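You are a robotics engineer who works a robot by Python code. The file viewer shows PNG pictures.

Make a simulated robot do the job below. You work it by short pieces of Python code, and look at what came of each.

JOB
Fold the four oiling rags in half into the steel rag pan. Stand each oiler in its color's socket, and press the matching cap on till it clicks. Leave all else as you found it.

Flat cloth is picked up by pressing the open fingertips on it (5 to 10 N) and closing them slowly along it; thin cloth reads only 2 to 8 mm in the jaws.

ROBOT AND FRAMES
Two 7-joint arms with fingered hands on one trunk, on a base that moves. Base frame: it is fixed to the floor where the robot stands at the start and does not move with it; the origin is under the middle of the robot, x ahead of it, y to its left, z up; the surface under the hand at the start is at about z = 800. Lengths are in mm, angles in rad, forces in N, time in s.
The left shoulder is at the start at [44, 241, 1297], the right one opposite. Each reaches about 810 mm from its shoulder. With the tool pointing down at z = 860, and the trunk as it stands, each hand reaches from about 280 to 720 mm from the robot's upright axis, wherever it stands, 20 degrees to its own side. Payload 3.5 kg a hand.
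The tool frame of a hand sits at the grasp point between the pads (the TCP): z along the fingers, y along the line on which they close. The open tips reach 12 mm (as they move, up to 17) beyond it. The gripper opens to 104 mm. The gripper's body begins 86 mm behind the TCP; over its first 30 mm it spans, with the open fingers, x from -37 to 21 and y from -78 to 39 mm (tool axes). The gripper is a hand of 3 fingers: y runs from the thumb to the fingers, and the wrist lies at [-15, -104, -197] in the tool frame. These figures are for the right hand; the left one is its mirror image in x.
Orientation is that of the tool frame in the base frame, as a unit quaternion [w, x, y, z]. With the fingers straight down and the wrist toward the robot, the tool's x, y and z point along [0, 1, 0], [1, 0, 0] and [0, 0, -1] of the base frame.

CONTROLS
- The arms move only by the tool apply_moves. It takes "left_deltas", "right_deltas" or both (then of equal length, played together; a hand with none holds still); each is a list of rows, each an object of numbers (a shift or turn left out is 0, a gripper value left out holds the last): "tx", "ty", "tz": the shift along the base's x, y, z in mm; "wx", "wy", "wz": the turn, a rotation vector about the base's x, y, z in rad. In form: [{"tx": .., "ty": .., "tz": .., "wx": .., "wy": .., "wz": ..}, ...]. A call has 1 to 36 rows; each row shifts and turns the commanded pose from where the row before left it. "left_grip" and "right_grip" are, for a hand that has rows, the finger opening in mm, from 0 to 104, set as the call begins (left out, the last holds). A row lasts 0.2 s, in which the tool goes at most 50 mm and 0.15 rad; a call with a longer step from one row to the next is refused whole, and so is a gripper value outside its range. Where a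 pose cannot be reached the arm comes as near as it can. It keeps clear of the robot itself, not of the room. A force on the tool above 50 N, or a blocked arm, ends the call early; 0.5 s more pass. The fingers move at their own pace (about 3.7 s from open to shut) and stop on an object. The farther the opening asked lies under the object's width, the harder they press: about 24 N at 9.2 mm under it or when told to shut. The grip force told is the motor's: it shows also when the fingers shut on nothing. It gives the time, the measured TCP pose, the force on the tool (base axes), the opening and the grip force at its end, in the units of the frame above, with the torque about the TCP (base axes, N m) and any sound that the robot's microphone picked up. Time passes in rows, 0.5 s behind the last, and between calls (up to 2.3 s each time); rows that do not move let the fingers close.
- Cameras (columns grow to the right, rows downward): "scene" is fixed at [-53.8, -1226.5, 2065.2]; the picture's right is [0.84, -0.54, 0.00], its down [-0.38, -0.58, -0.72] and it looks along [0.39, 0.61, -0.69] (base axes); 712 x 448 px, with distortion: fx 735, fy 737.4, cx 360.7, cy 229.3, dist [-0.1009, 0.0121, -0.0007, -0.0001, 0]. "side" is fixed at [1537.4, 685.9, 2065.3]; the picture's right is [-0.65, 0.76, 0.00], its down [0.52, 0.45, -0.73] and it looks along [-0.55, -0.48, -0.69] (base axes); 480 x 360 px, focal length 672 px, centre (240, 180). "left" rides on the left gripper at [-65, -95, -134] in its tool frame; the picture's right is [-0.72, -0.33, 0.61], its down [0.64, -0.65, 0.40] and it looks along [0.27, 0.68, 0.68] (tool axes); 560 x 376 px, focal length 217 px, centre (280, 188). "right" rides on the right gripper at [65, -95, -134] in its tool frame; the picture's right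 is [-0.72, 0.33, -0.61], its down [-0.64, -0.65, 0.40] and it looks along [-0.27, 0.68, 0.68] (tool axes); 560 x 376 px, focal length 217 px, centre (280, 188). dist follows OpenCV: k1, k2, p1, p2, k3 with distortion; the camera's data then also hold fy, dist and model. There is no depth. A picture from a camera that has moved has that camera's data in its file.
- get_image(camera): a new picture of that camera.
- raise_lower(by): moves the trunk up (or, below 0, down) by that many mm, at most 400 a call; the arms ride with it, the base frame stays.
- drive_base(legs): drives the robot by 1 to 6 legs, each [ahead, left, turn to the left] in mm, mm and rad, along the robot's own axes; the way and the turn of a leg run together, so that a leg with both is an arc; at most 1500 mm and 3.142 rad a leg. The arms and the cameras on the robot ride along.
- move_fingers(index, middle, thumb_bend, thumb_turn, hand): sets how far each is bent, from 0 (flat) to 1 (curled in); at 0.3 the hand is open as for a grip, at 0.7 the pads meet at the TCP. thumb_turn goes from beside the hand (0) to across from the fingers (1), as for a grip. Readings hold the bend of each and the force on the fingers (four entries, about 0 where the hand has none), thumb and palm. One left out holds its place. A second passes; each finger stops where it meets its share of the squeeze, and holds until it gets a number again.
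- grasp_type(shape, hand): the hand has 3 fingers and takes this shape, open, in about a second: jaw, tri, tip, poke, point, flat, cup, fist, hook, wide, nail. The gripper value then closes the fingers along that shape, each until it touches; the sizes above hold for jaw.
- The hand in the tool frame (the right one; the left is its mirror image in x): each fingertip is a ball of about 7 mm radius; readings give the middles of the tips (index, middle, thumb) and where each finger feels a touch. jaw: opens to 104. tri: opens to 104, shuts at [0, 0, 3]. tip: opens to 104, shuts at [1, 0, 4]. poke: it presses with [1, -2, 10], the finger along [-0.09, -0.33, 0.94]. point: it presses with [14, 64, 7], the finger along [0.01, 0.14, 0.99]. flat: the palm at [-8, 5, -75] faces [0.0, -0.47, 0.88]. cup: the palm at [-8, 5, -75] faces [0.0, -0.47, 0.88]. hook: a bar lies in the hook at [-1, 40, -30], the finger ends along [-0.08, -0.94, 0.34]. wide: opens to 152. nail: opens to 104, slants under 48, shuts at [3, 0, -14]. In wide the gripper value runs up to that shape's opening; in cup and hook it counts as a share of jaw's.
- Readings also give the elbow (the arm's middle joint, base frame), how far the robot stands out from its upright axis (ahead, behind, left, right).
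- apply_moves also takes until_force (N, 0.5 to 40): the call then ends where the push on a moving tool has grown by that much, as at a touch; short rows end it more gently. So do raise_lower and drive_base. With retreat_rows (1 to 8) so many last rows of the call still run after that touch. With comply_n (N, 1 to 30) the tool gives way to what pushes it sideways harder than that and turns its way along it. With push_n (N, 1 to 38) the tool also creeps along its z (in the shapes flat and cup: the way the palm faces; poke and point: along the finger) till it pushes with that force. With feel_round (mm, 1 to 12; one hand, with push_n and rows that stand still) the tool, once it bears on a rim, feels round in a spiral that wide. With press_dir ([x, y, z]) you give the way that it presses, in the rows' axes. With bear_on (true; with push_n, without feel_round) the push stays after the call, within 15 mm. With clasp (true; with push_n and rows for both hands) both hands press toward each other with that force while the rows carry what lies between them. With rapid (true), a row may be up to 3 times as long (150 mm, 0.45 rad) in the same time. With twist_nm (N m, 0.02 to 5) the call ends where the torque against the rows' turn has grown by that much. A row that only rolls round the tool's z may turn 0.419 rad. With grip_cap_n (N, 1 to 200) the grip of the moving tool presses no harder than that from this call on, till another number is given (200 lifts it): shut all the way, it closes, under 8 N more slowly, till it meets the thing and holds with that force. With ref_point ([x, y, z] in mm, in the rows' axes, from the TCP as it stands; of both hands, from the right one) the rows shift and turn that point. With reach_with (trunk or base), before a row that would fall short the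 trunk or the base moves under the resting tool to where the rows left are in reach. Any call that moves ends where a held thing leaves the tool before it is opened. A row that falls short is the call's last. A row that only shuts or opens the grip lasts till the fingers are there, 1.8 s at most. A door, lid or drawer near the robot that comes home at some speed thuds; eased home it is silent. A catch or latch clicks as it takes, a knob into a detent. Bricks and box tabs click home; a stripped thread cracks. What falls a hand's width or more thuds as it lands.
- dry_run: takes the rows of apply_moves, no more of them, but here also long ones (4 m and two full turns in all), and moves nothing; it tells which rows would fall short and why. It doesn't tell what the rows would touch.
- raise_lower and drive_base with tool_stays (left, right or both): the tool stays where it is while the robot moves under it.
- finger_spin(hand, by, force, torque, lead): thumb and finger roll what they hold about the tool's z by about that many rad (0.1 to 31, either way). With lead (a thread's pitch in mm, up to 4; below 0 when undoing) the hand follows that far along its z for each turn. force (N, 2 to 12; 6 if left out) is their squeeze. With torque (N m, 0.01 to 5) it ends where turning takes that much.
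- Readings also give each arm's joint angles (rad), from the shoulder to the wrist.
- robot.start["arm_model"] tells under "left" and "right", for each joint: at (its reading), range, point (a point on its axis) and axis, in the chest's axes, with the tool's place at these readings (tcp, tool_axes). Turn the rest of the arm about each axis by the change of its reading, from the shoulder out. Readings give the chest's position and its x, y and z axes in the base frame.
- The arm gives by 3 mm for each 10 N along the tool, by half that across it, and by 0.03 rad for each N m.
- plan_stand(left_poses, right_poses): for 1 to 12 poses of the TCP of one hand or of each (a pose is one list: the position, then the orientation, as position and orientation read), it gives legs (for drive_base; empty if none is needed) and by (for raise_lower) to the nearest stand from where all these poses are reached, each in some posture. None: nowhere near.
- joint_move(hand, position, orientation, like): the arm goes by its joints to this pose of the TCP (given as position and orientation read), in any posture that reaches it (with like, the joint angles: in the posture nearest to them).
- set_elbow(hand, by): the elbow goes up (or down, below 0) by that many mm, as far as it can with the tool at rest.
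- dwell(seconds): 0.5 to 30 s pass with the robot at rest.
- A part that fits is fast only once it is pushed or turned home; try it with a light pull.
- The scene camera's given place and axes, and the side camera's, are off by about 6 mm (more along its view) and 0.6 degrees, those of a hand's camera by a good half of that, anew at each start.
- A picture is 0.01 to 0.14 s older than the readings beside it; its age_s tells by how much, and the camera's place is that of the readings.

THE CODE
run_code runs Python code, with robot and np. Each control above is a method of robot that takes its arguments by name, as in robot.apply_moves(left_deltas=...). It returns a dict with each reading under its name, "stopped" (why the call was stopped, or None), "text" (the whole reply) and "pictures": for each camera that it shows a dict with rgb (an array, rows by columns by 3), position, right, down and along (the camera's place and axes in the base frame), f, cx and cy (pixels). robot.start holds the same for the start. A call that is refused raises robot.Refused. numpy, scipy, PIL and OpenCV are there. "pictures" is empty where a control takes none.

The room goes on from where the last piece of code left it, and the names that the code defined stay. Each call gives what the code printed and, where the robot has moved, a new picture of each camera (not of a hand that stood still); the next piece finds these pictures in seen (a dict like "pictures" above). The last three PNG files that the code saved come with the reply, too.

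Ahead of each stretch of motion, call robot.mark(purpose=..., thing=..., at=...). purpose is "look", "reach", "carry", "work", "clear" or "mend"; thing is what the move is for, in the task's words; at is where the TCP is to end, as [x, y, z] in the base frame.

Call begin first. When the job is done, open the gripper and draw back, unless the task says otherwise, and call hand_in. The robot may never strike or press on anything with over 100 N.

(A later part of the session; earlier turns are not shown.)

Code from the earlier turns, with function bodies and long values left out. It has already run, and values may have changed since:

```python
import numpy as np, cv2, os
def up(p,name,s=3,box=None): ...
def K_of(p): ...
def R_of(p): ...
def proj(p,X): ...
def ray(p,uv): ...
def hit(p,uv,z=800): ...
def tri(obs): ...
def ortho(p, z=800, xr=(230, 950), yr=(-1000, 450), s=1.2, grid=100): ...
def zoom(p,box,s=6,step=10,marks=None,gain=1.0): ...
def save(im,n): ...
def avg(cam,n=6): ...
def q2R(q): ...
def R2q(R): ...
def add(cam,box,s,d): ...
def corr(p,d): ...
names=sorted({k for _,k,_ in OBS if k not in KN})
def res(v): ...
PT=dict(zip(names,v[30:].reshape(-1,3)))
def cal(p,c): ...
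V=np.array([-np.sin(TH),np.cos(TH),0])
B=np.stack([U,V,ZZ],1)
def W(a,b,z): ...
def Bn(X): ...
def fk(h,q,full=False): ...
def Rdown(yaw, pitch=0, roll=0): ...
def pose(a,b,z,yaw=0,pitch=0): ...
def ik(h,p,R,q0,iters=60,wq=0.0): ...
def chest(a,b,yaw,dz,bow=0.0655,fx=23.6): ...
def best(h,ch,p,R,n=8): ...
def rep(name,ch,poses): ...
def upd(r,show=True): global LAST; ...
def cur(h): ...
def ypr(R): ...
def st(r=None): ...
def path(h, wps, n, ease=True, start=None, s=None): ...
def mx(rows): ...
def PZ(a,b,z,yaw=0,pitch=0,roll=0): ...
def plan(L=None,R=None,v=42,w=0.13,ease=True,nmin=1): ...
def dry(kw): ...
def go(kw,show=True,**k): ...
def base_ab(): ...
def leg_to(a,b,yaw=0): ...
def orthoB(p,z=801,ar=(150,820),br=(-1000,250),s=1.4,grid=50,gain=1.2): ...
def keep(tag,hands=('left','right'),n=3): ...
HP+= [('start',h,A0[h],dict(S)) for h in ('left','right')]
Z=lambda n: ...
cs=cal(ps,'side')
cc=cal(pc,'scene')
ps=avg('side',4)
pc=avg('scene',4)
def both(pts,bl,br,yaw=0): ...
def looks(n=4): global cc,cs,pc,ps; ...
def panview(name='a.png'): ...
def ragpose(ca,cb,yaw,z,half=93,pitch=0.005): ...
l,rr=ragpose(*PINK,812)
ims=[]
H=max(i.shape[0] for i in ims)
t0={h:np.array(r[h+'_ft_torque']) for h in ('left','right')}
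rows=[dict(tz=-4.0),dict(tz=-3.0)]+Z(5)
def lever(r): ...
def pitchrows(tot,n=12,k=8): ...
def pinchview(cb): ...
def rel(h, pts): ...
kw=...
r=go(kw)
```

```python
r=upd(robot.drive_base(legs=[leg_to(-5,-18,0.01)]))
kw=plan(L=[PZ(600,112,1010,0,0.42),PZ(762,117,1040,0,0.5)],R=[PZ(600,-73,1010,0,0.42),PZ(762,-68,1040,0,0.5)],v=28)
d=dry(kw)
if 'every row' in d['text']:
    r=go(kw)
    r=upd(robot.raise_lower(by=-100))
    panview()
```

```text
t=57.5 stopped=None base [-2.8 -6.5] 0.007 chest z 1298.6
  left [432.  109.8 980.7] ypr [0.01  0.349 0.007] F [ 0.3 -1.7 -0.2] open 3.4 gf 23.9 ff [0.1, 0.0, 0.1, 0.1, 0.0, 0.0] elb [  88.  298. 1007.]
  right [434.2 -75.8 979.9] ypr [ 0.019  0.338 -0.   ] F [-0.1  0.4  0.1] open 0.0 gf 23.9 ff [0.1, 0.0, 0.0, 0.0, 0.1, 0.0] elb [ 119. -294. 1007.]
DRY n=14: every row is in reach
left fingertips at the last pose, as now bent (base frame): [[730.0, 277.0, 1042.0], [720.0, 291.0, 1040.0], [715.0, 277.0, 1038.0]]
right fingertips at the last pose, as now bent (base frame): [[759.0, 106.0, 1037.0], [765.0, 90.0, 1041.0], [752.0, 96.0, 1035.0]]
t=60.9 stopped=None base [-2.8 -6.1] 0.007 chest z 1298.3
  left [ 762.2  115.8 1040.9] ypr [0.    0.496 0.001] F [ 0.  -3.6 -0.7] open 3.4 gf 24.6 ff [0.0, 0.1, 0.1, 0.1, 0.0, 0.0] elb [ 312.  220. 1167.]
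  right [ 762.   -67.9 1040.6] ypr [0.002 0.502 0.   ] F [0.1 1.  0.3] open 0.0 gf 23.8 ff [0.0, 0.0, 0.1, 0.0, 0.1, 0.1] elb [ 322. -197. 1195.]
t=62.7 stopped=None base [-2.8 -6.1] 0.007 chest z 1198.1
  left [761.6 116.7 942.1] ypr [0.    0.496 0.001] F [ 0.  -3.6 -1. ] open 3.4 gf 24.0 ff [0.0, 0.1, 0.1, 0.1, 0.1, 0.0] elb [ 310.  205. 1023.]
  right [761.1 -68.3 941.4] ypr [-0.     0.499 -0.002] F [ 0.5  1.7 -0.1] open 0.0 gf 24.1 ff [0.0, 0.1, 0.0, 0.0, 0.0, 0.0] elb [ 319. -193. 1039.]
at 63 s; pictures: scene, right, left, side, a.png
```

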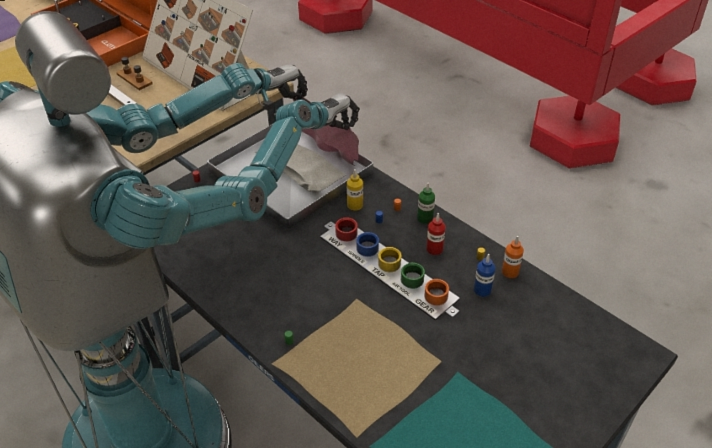

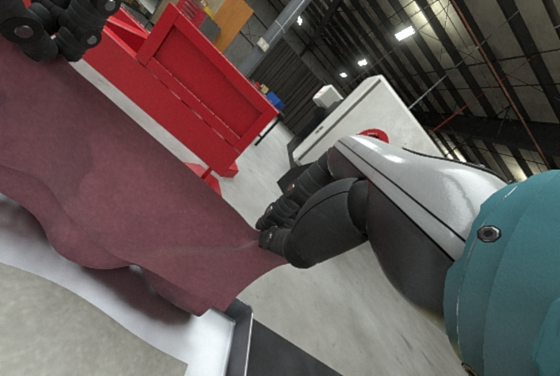

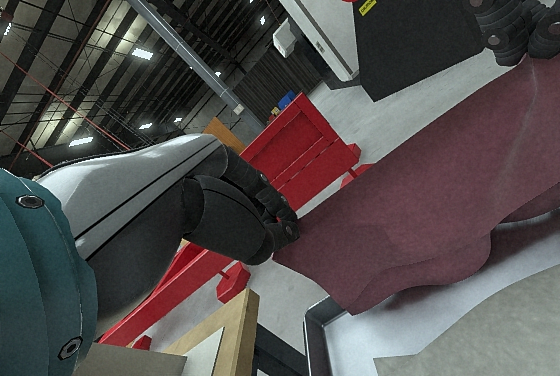

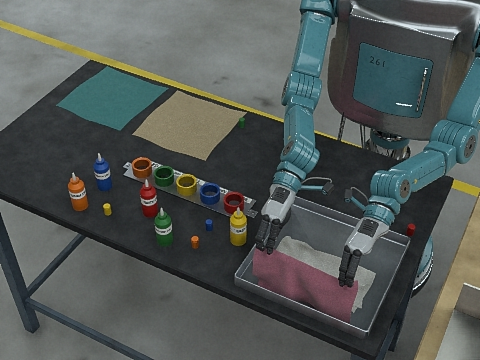

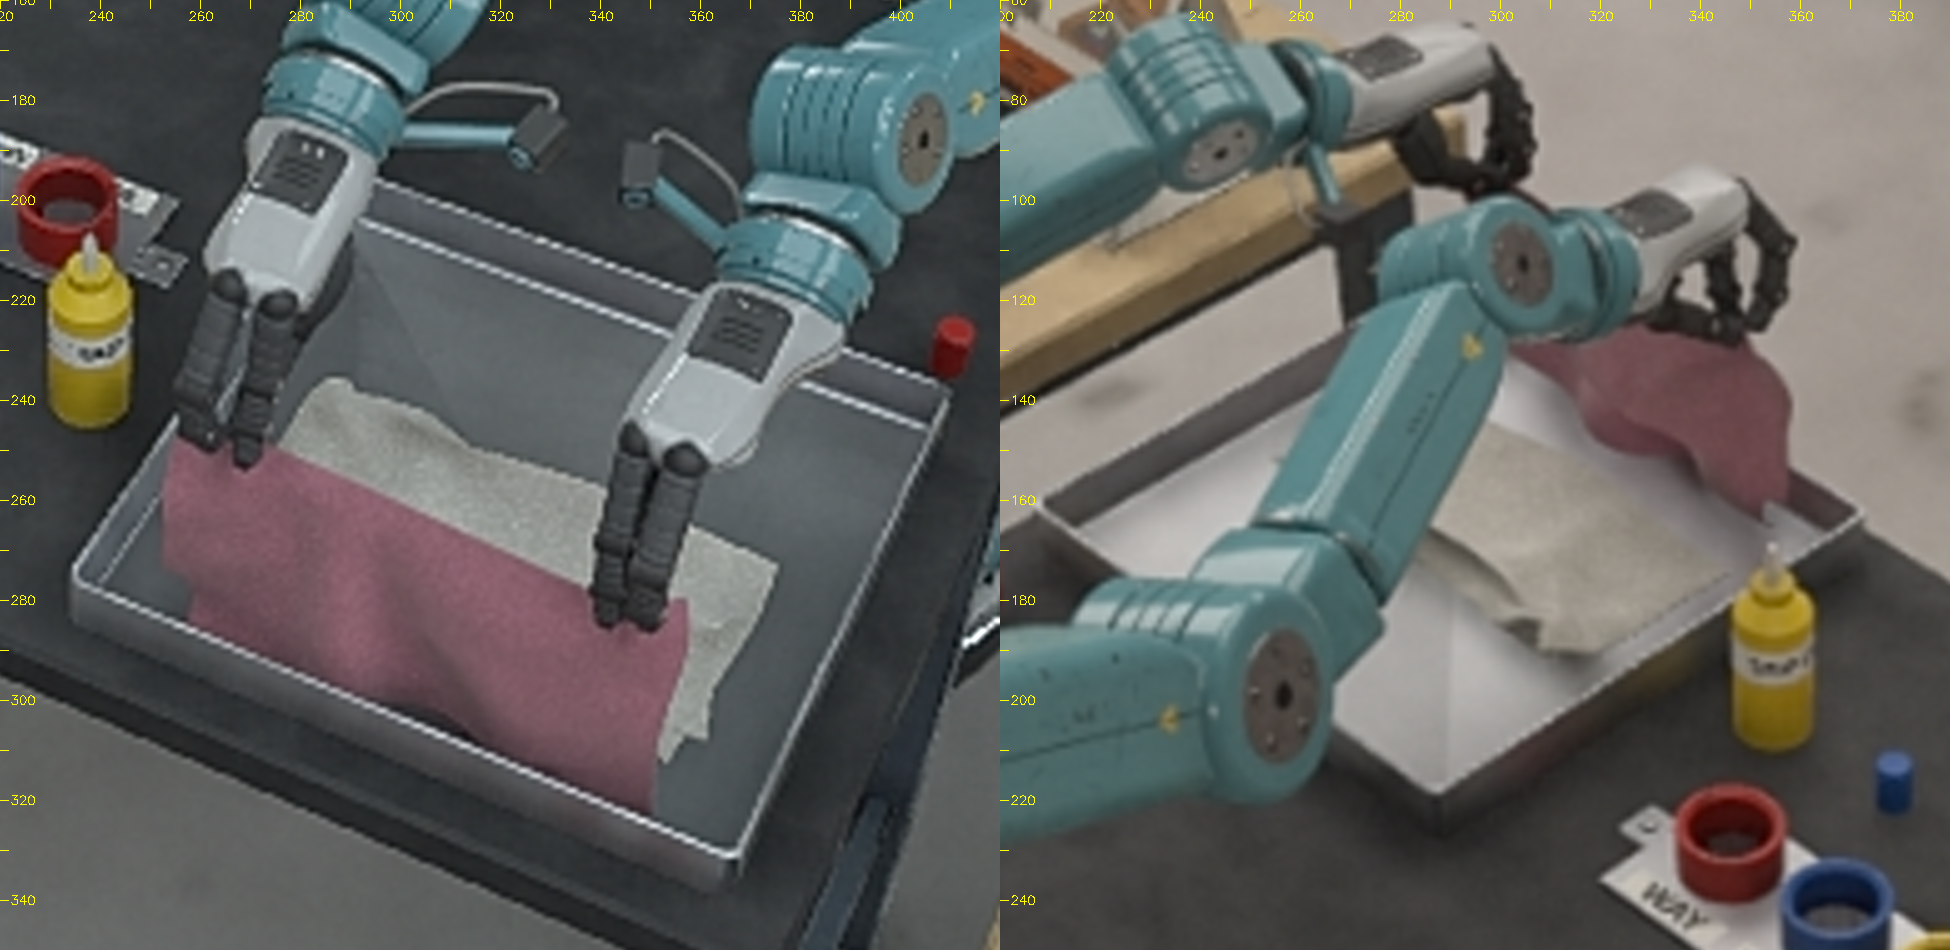

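```python
kw=plan(**both([(753,920,0.5),(722,901,0.48),(685,876,0.44),(655,854,0.4),(640,838,0.38)],116.5,-68),v=12)
r=go(kw)
panview()
```

```text
t=67.5 stopped=None base [-2.8 -6. ] 0.007 chest z 1198.6
  left [640.4 116.5 836.1] ypr [ 0.002  0.381 -0.003] F [ 0.4 -2.4  0. ] open 3.4 gf 24.0 ff [0.0, 0.2, 0.1, 0.0, 0.0, 0.1] elb [234. 279. 952.]
  right [640.9 -67.9 836.5] ypr [-0.001  0.386  0.008] F [0.3 0.9 0.2] open 0.0 gf 24.1 ff [0.1, 0.1, 0.0, 0.0, 0.0, 0.1] elb [ 246. -249.  951.]
at 67 s; pictures: scene, right, left, side, a.png
```

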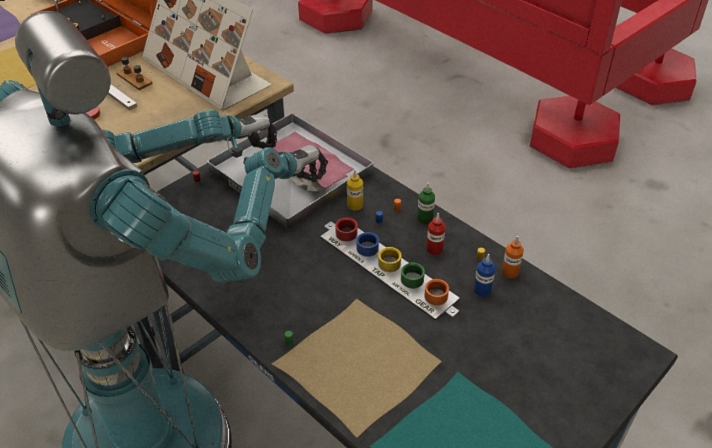

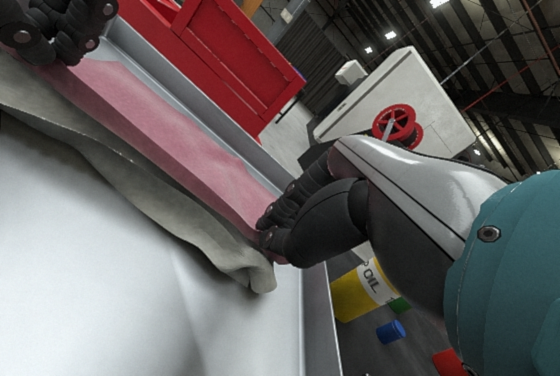

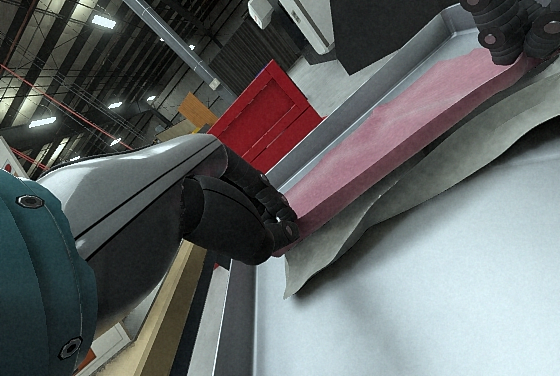

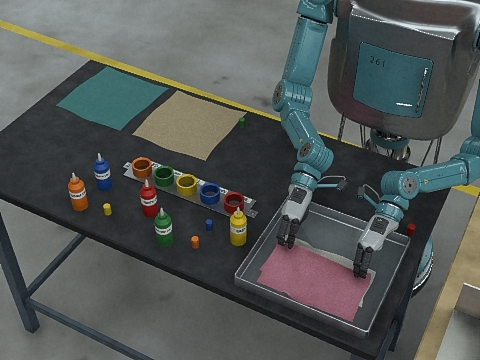

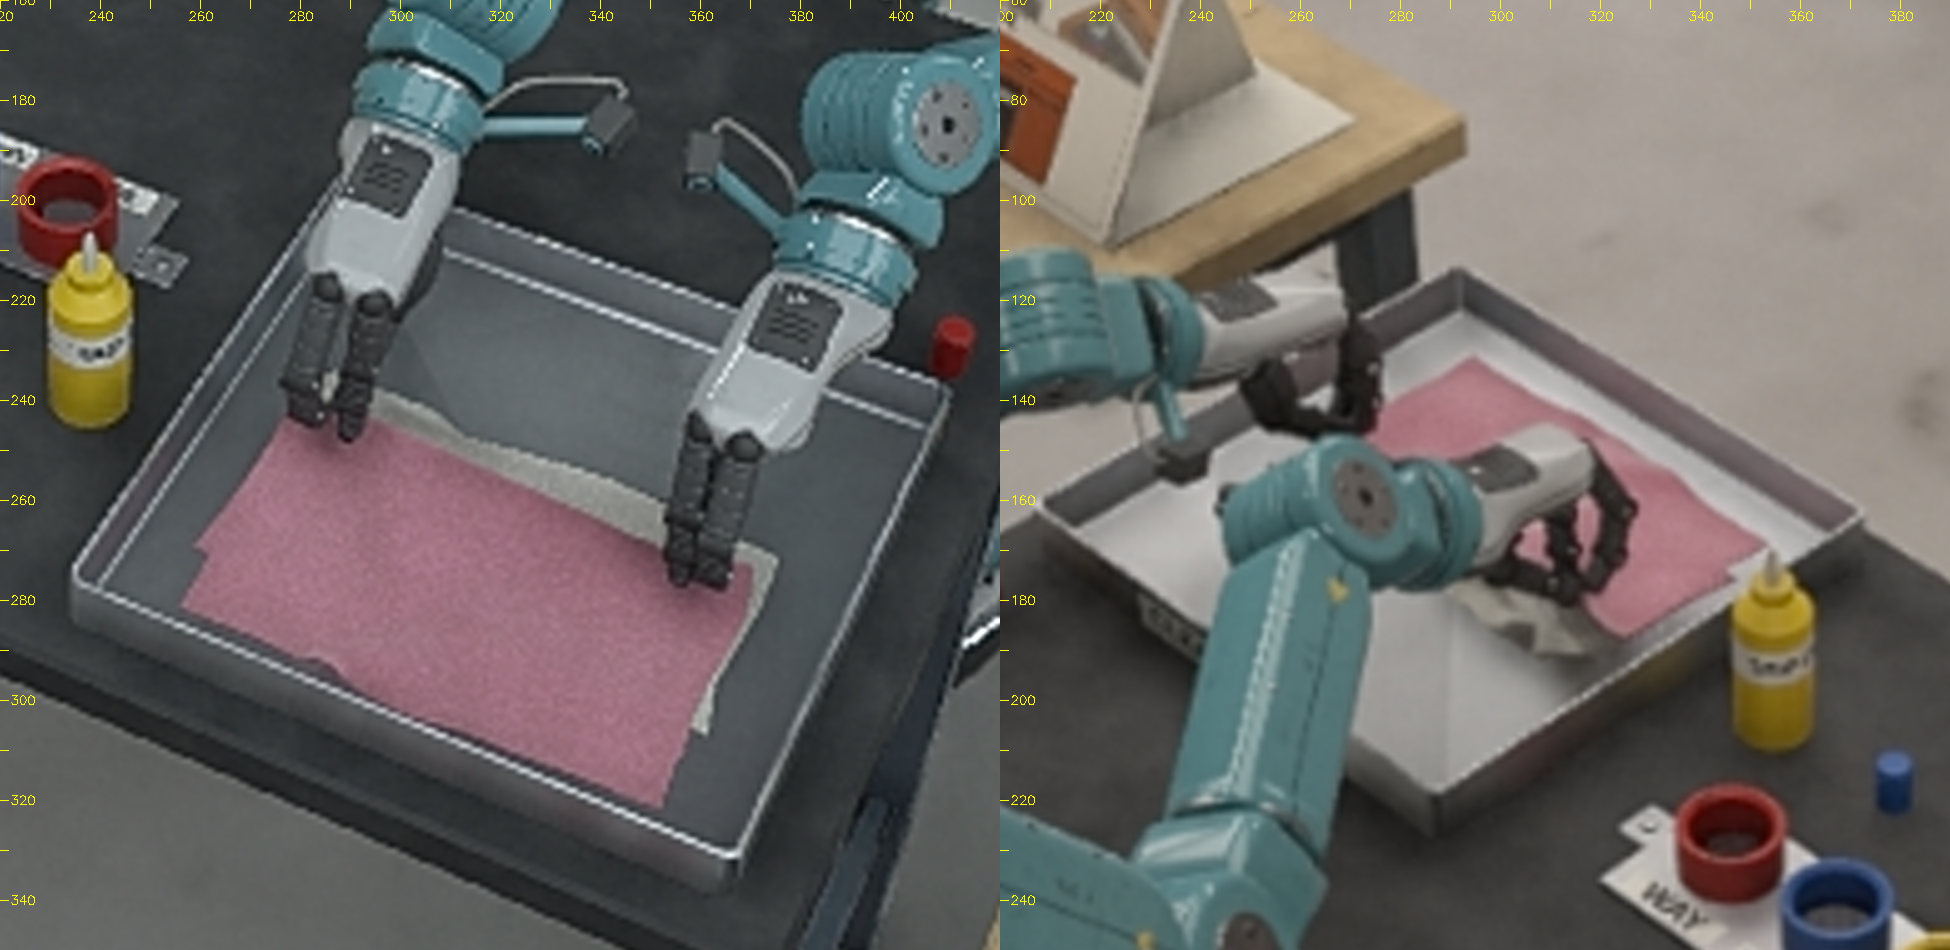

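```python
looks(8)
save(np.hstack([orthoB(cs,z=807,ar=(570,800),br=(-150,200),s=2.5,gain=1.4),orthoB(cc,z=807,ar=(570,800),br=(-150,200),s=2.5,gain=1.4)]),'a.png')
pl=avg('left',4);pr=avg('right',4)
save(np.hstack([zoom(pr,(0,0,330,330),2.7,step=20,gain=1.4),zoom(pl,(230,0,560,330),2.7,step=20,gain=1.4)]),'b.png')
```

```text
at 67 s; pictures: a.png, b.png
```

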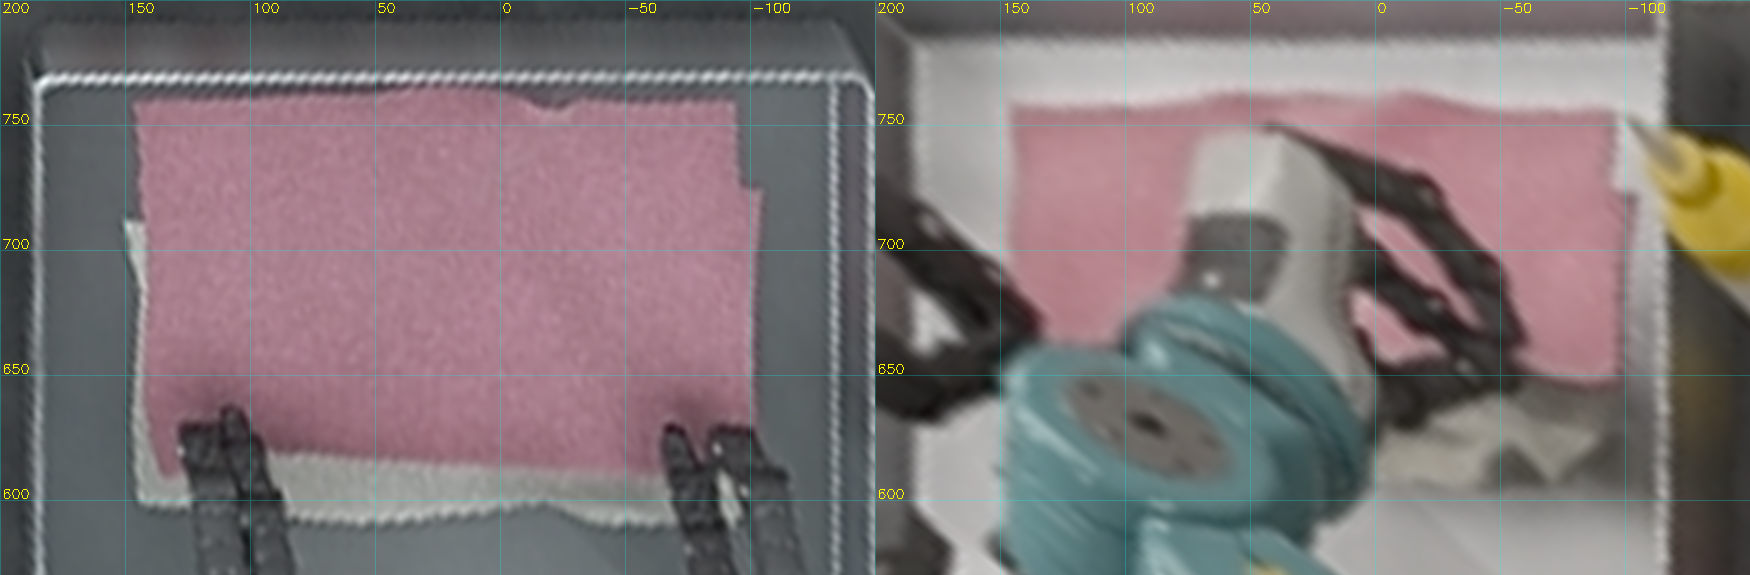

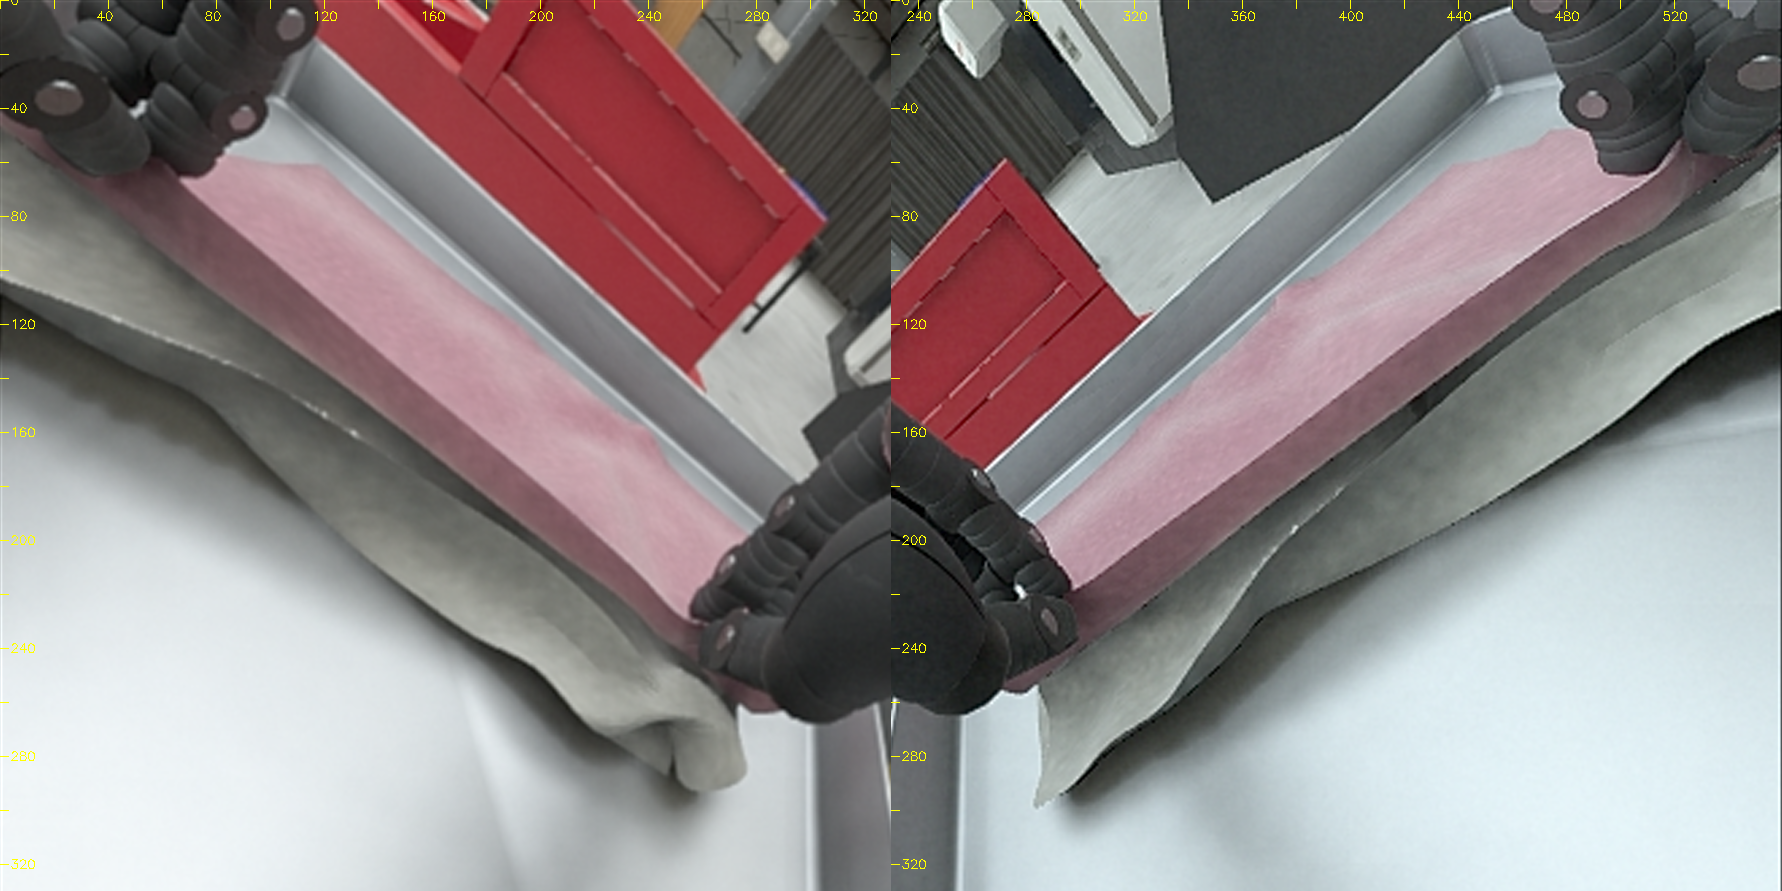

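```python
kw=plan(**both([(623,838,0.38)],116.5,-68),v=5)
r=go(kw)
looks(8)
save(np.hstack([orthoB(cs,z=807,ar=(570,800),br=(-150,200),s=2.5,gain=1.4),orthoB(cc,z=807,ar=(570,800),br=(-150,200),s=2.5,gain=1.4)]),'a.png')
```

```text
t=69.1 stopped=None base [-2.8 -6. ] 0.007 chest z 1198.6
  left [622.7 116.8 838.5] ypr [ 0.002  0.381 -0.003] F [ 0.5 -3.4 -0.2] open 3.4 gf 23.4 ff [0.1, 0.0, 0.0, 0.0, 0.0, 0.0] elb [222. 285. 945.]
  right [623.4 -68.3 837.7] ypr [0.002 0.381 0.   ] F [0.8 1.  0.2] open 0.0 gf 24.0 ff [0.1, 0.0, 0.0, 0.1, 0.0, 0.0] elb [ 234. -253.  943.]
at 69 s; pictures: scene, right, left, side, a.png
```

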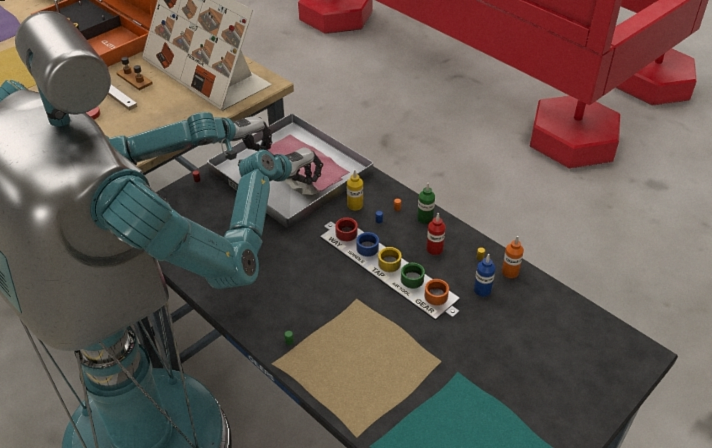

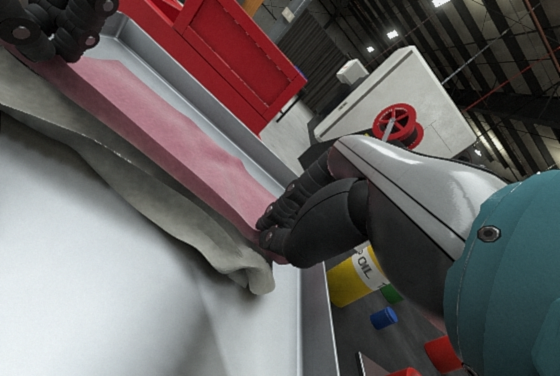

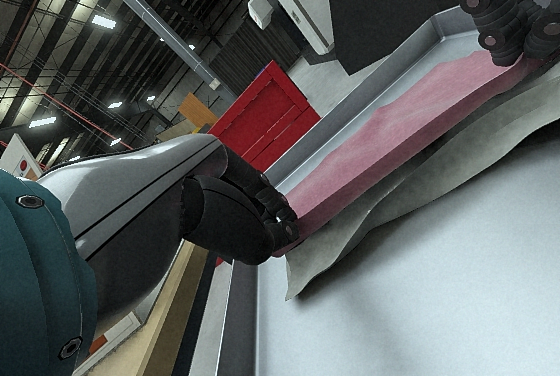

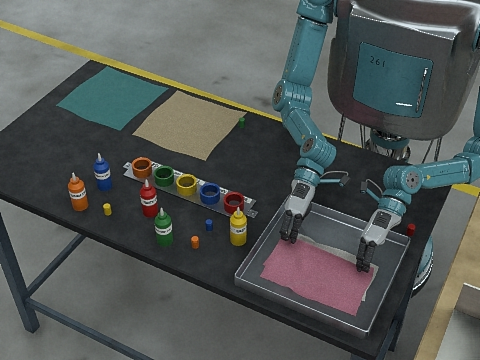

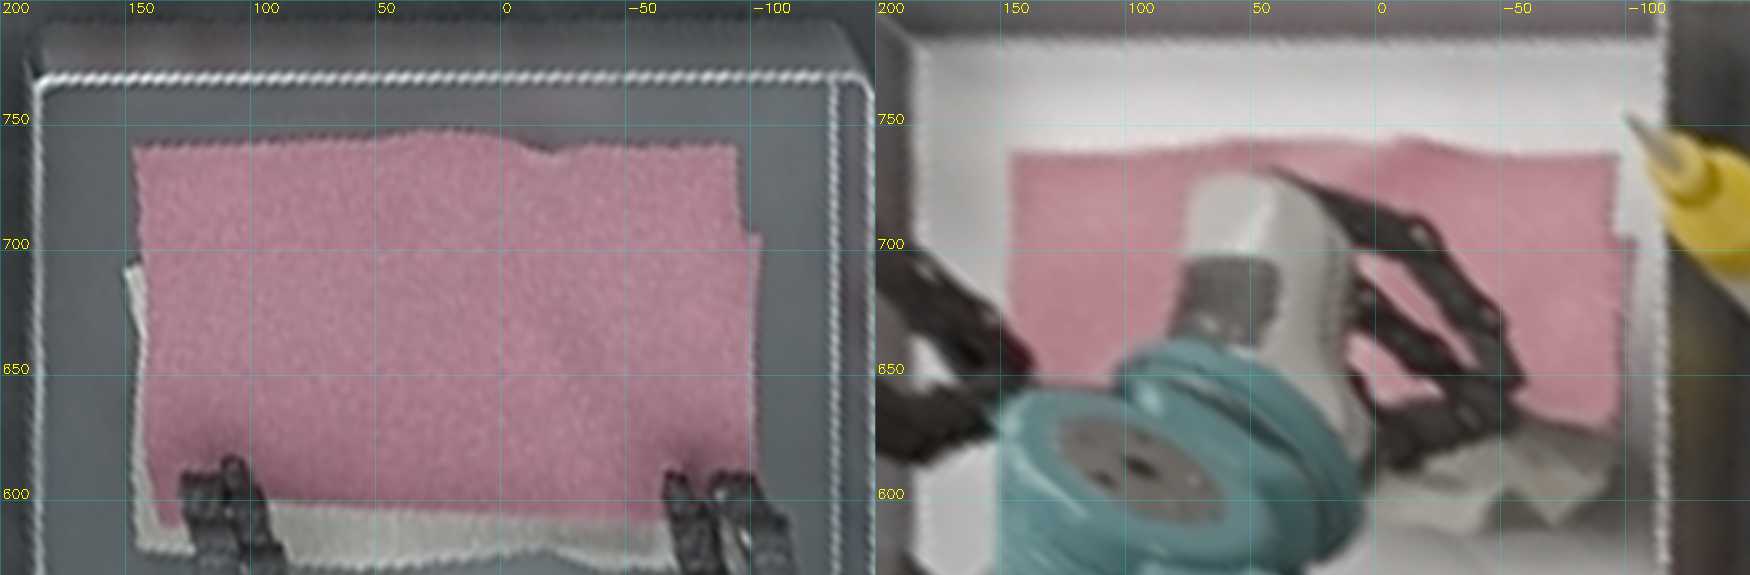

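```python
for nm,a,b in [('near flap',(234,146),(324.5,262.5)),('far flap',(239,157),(319.5,270))]:
    X,e=tri([(cs,a),(cc,b)]); print(nm,Bn(X).round(1)-np.array([415.2,-304.8,980.3]),e)
robot.mark(purpose='mend',thing='pink oiling rag',at=list(W(600,117,838)))
kw=plan(**both([(660,836,0.38),(700,862,0.42),(730,900,0.45)],116.5,-68),v=12)
r=go(kw)
panview()
save(np.hstack([orthoB(cs,z=807,ar=(470,800),br=(-150,200),s=2.5,gain=1.4),orthoB(cc,z=807,ar=(470,800),br=(-150,200),s=2.5,gain=1.4)]),'b.png')
```

```text
near flap [   5.2  -33.  -106.7] [0.021112222225438036, 0.021112222225494567]
far flap [   3.3  -17.6 -141.4] [0.7395838436785652, 0.7395838436785758]
t=72.5 stopped=None base [-2.8 -6.1] 0.007 chest z 1199.0
  left [730.1 116.7 899.4] ypr [-0.012  0.45   0.009] F [-0.1 -3.2 -1. ] open 3.4 gf 24.0 ff [0.0, 0.0, 0.0, 0.1, 0.0, 0.1] elb [ 299.  252. 1009.]
  right [729.8 -67.5 900.8] ypr [ 0.001  0.447 -0.007] F [ 0.2  1.  -0.4] open 0.0 gf 24.2 ff [0.0, 0.0, 0.0, 0.0, 0.0, 0.0] elb [ 312. -227. 1020.]
at 73 s; pictures: scene, right, left, side, a.png, b.png
```

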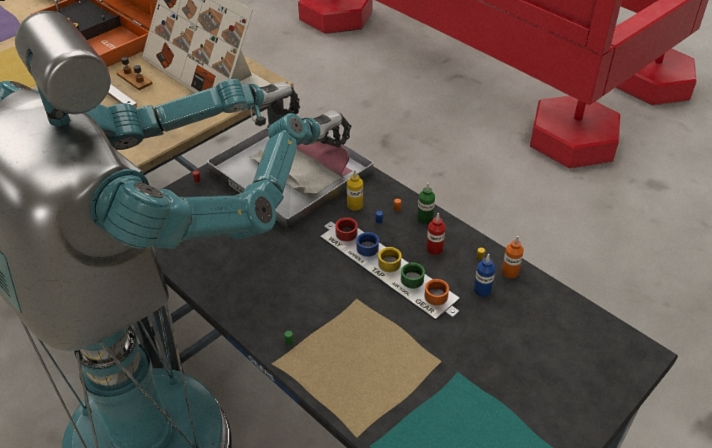

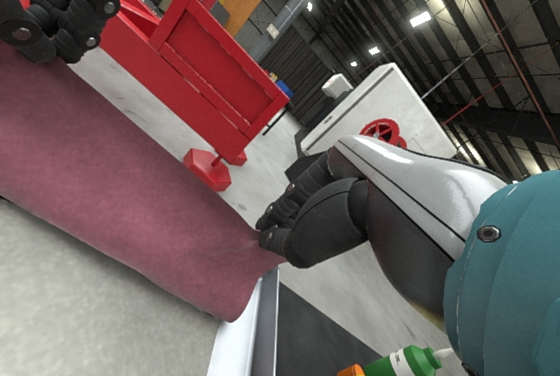

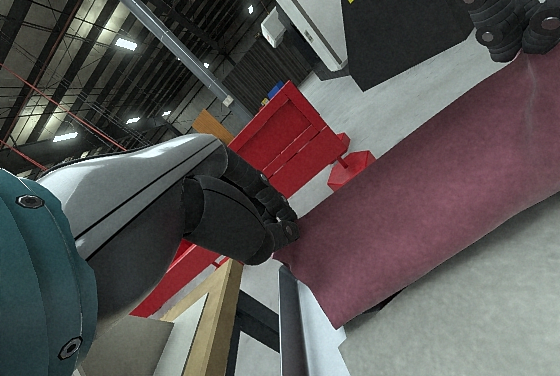

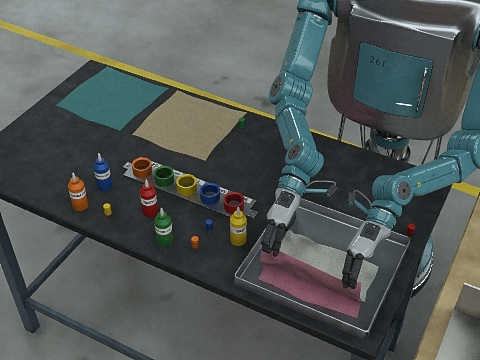

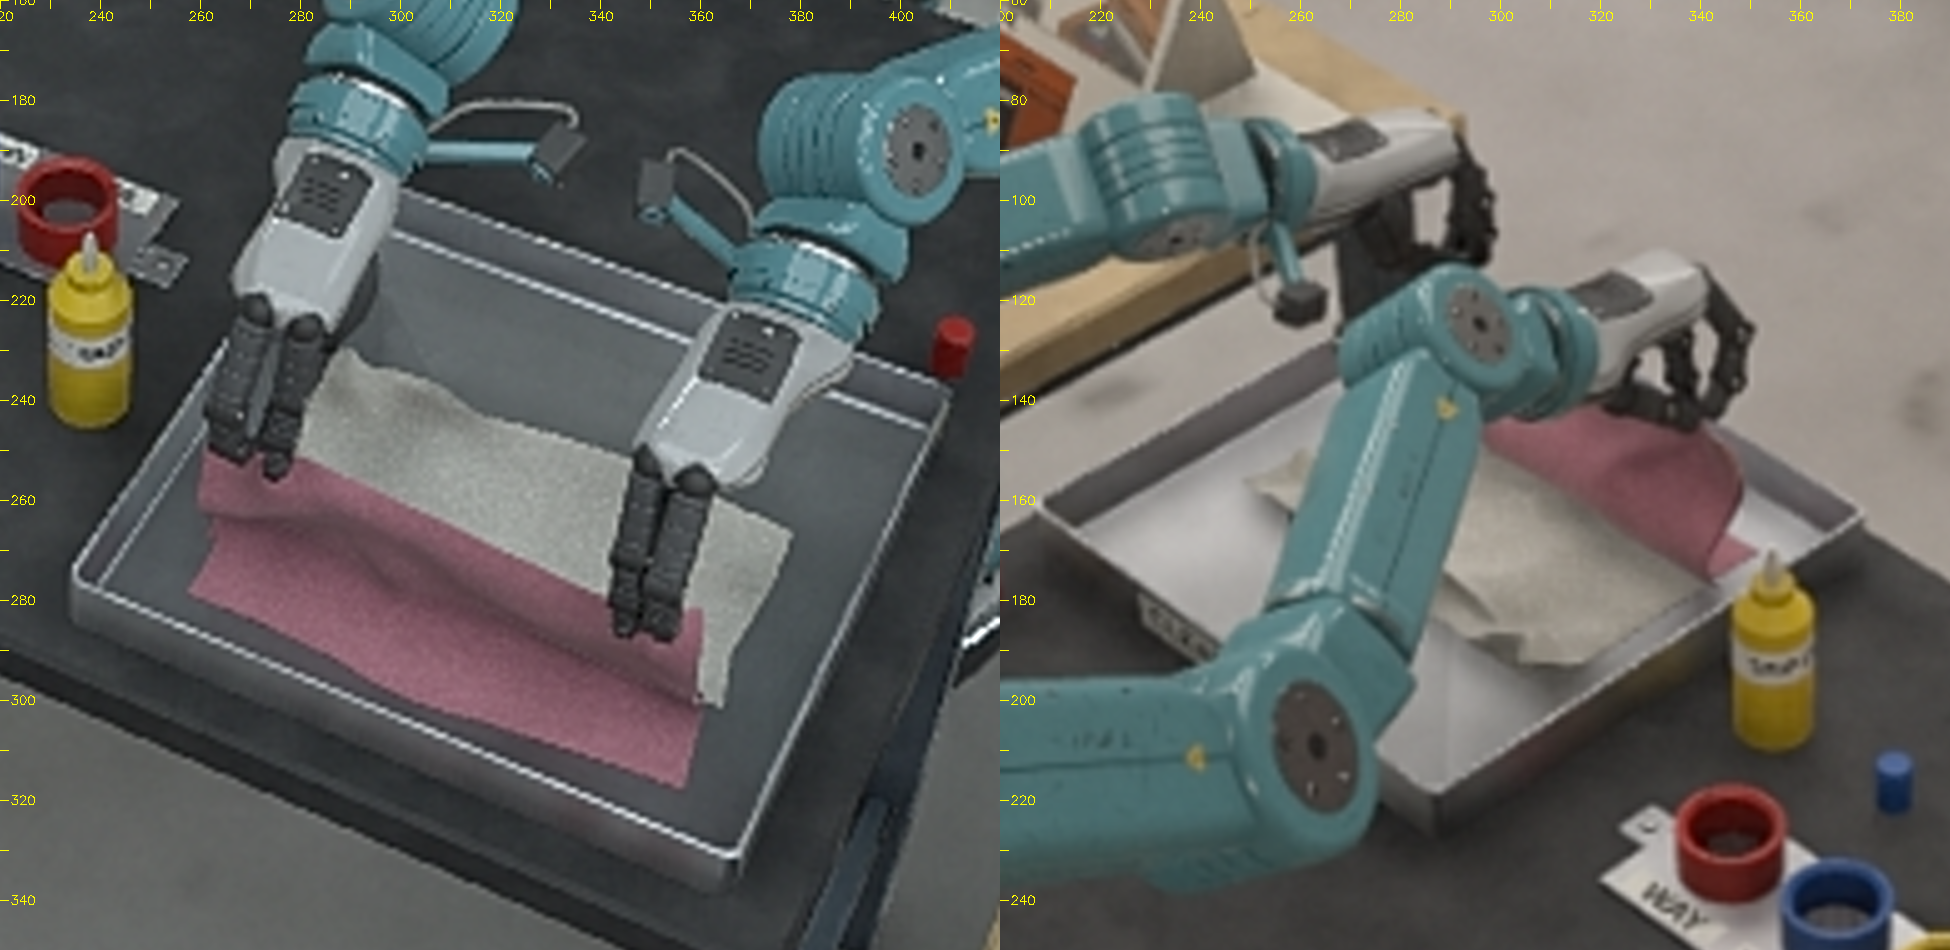

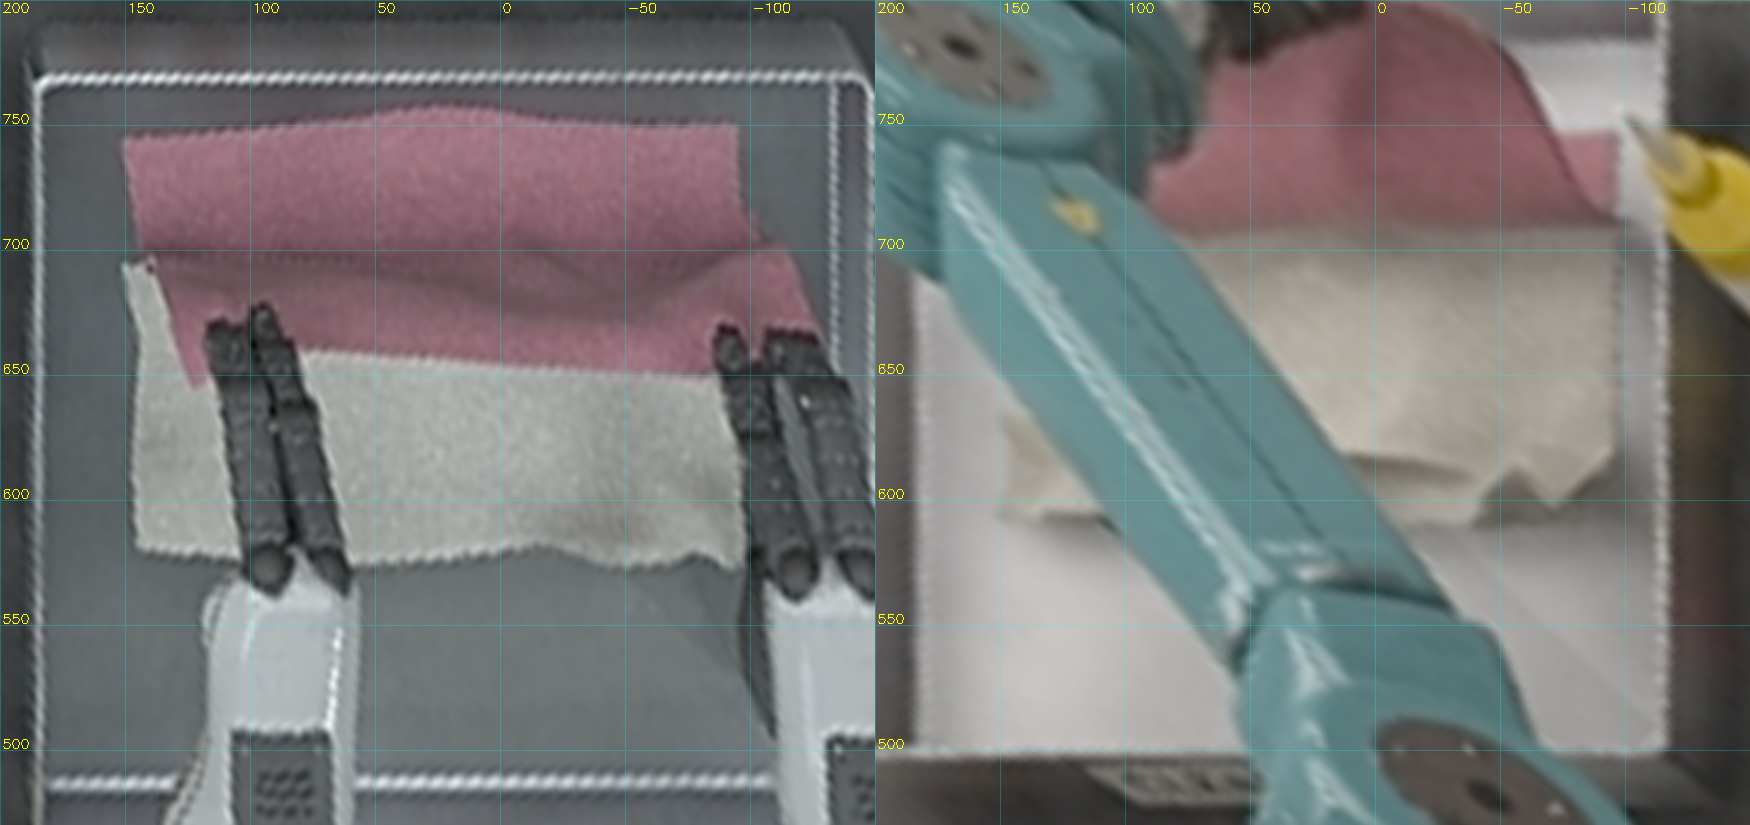

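```python
import matplotlib
matplotlib.use('Agg')
import matplotlib.pyplot as plt
print([(t,h) for t,h,_,_ in HP])
def edge_profile(p,axis,fixed,rng_,z=802):
    # scan across the edge; axis='a': edge runs along b
    out=[]
    src=np.asarray(p['rgb'],np.float32).sum(2)
    for t in np.arange(*rng_,1.0):
        u=np.arange(fixed[0],fixed[1],0.2)
        P=np.array([[x,t,z] if axis=='a' else [t,x,z] for x in u])@B.T
        uv=(proj(p,P)-0.5).astype(np.float32)
        g=cv2.remap(src,uv[:,:1].copy(),uv[:,1:].copy(),cv2.INTER_LINEAR).ravel()
        lo,hi=g[:10].mean(),g[-10:].mean(); m=(g-lo)/(hi-lo)
        i=np.argmax(m>0.5); out.append((t,u[i]))
    return np.array(out)
fig,ax=plt.subplots(3,1,figsize=(14,11))
d={(t,h):p for t,h,p,_ in HP}
e=edge_profile(cal(d['start','right'],'right'),'a',(430,462),(-385,-190)); ax[0].plot(e[:,0],e[:,1],'.-')
e=edge_profile(cal(d['start','left'],'left'),'a',(430,462),(-385,-145)); ax[0].plot(e[:,0],e[:,1],'.-'); ax[0].set_title('pink far')
e=edge_profile(cal(d['start','right'],'right'),'b',(-432,-408),(225,435)); ax[1].plot(e[:,0],e[:,1],'.-'); ax[1].set_title('tan left')
e=edge_profile(cal(d['start','left'],'left'),'b',(-150,-122),(250,440)); ax[2].plot(e[:,0],e[:,1],'.-'); ax[2].set_title('pink left')
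for a in ax: a.grid()
plt.savefig('a.png',dpi=100)
```

```text
Traceback (most recent call last):
  File "code35", line 2, in <module>
    import matplotlib
ModuleNotFoundError: No module named 'matplotlib'
at 73 s; pictures: none, as the robot has not moved
```

```python
def edge_profile(p,axis,fixed,rng_,z=802):
    out=[]
    src=np.asarray(p['rgb'],np.float32).sum(2)
    for t in np.arange(*rng_,1.0):
        u=np.arange(fixed[0],fixed[1],0.2)
        P=np.array([[x,t,z] if axis=='a' else [t,x,z] for x in u])@B.T
        uv=(proj(p,P)-0.5).astype(np.float32)
        g=cv2.remap(src,uv[:,:1].copy(),uv[:,1:].copy(),cv2.INTER_LINEAR).ravel()
        lo,hi=g[:10].mean(),g[-10:].mean(); m=(g-lo)/(hi-lo)
        i=np.argmax(m>0.5); out.append((t,u[i]))
    return np.array(out)
def plot(es,W_=1500,H=330):
    im=np.full((H,W_,3),255,np.uint8); al=np.vstack(es)
    x0,x1=al[:,0].min(),al[:,0].max(); y0,y1=np.percentile(al[:,1],[1,99])+np.array([-1,1])
    f=lambda x,y:(int((x-x0)/(x1-x0)*(W_-1)),int((y1-y)/(y1-y0)*(H-1)))
    for x in np.arange(np.ceil(x0/10)*10,x1,10):
        cv2.line(im,f(x,y0),f(x,y1),(220,220,220),1); cv2.putText(im,'%d'%x,(f(x,y0)[0],H-4),0,0.4,(0,0,0),1)
    cv2.putText(im,'%.1f..%.1f'%(y0,y1),(5,15),0,0.5,(0,0,0),1)
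    for e,c in zip(es,[(255,0,0),(0,0,255),(0,150,0)]):
        for x,y in e: cv2.circle(im,f(x,y),2,c,-1)
    return im
d={(t,h):p for t,h,p,_ in HP}
save(np.vstack([plot([edge_profile(cal(d['start','right'],'right'),'a',(430,462),(-385,-190)),edge_profile(cal(d['start','left'],'left'),'a',(430,462),(-385,-145))]),
 plot([edge_profile(cal(d['start','right'],'right'),'b',(-432,-412),(225,435))]),
 plot([edge_profile(cal(d['start','left'],'left'),'b',(-150,-122),(250,440))])]),'a.png')
pl=avg('left',4);pr=avg('right',4)
save(np.hstack([zoom(pr,(0,0,330,376),2.7,step=20,gain=1.5),zoom(pl,(230,0,560,376),2.7,step=20,gain=1.5)]),'b.png')
```

```text
at 73 s; pictures: a.png, b.png
```

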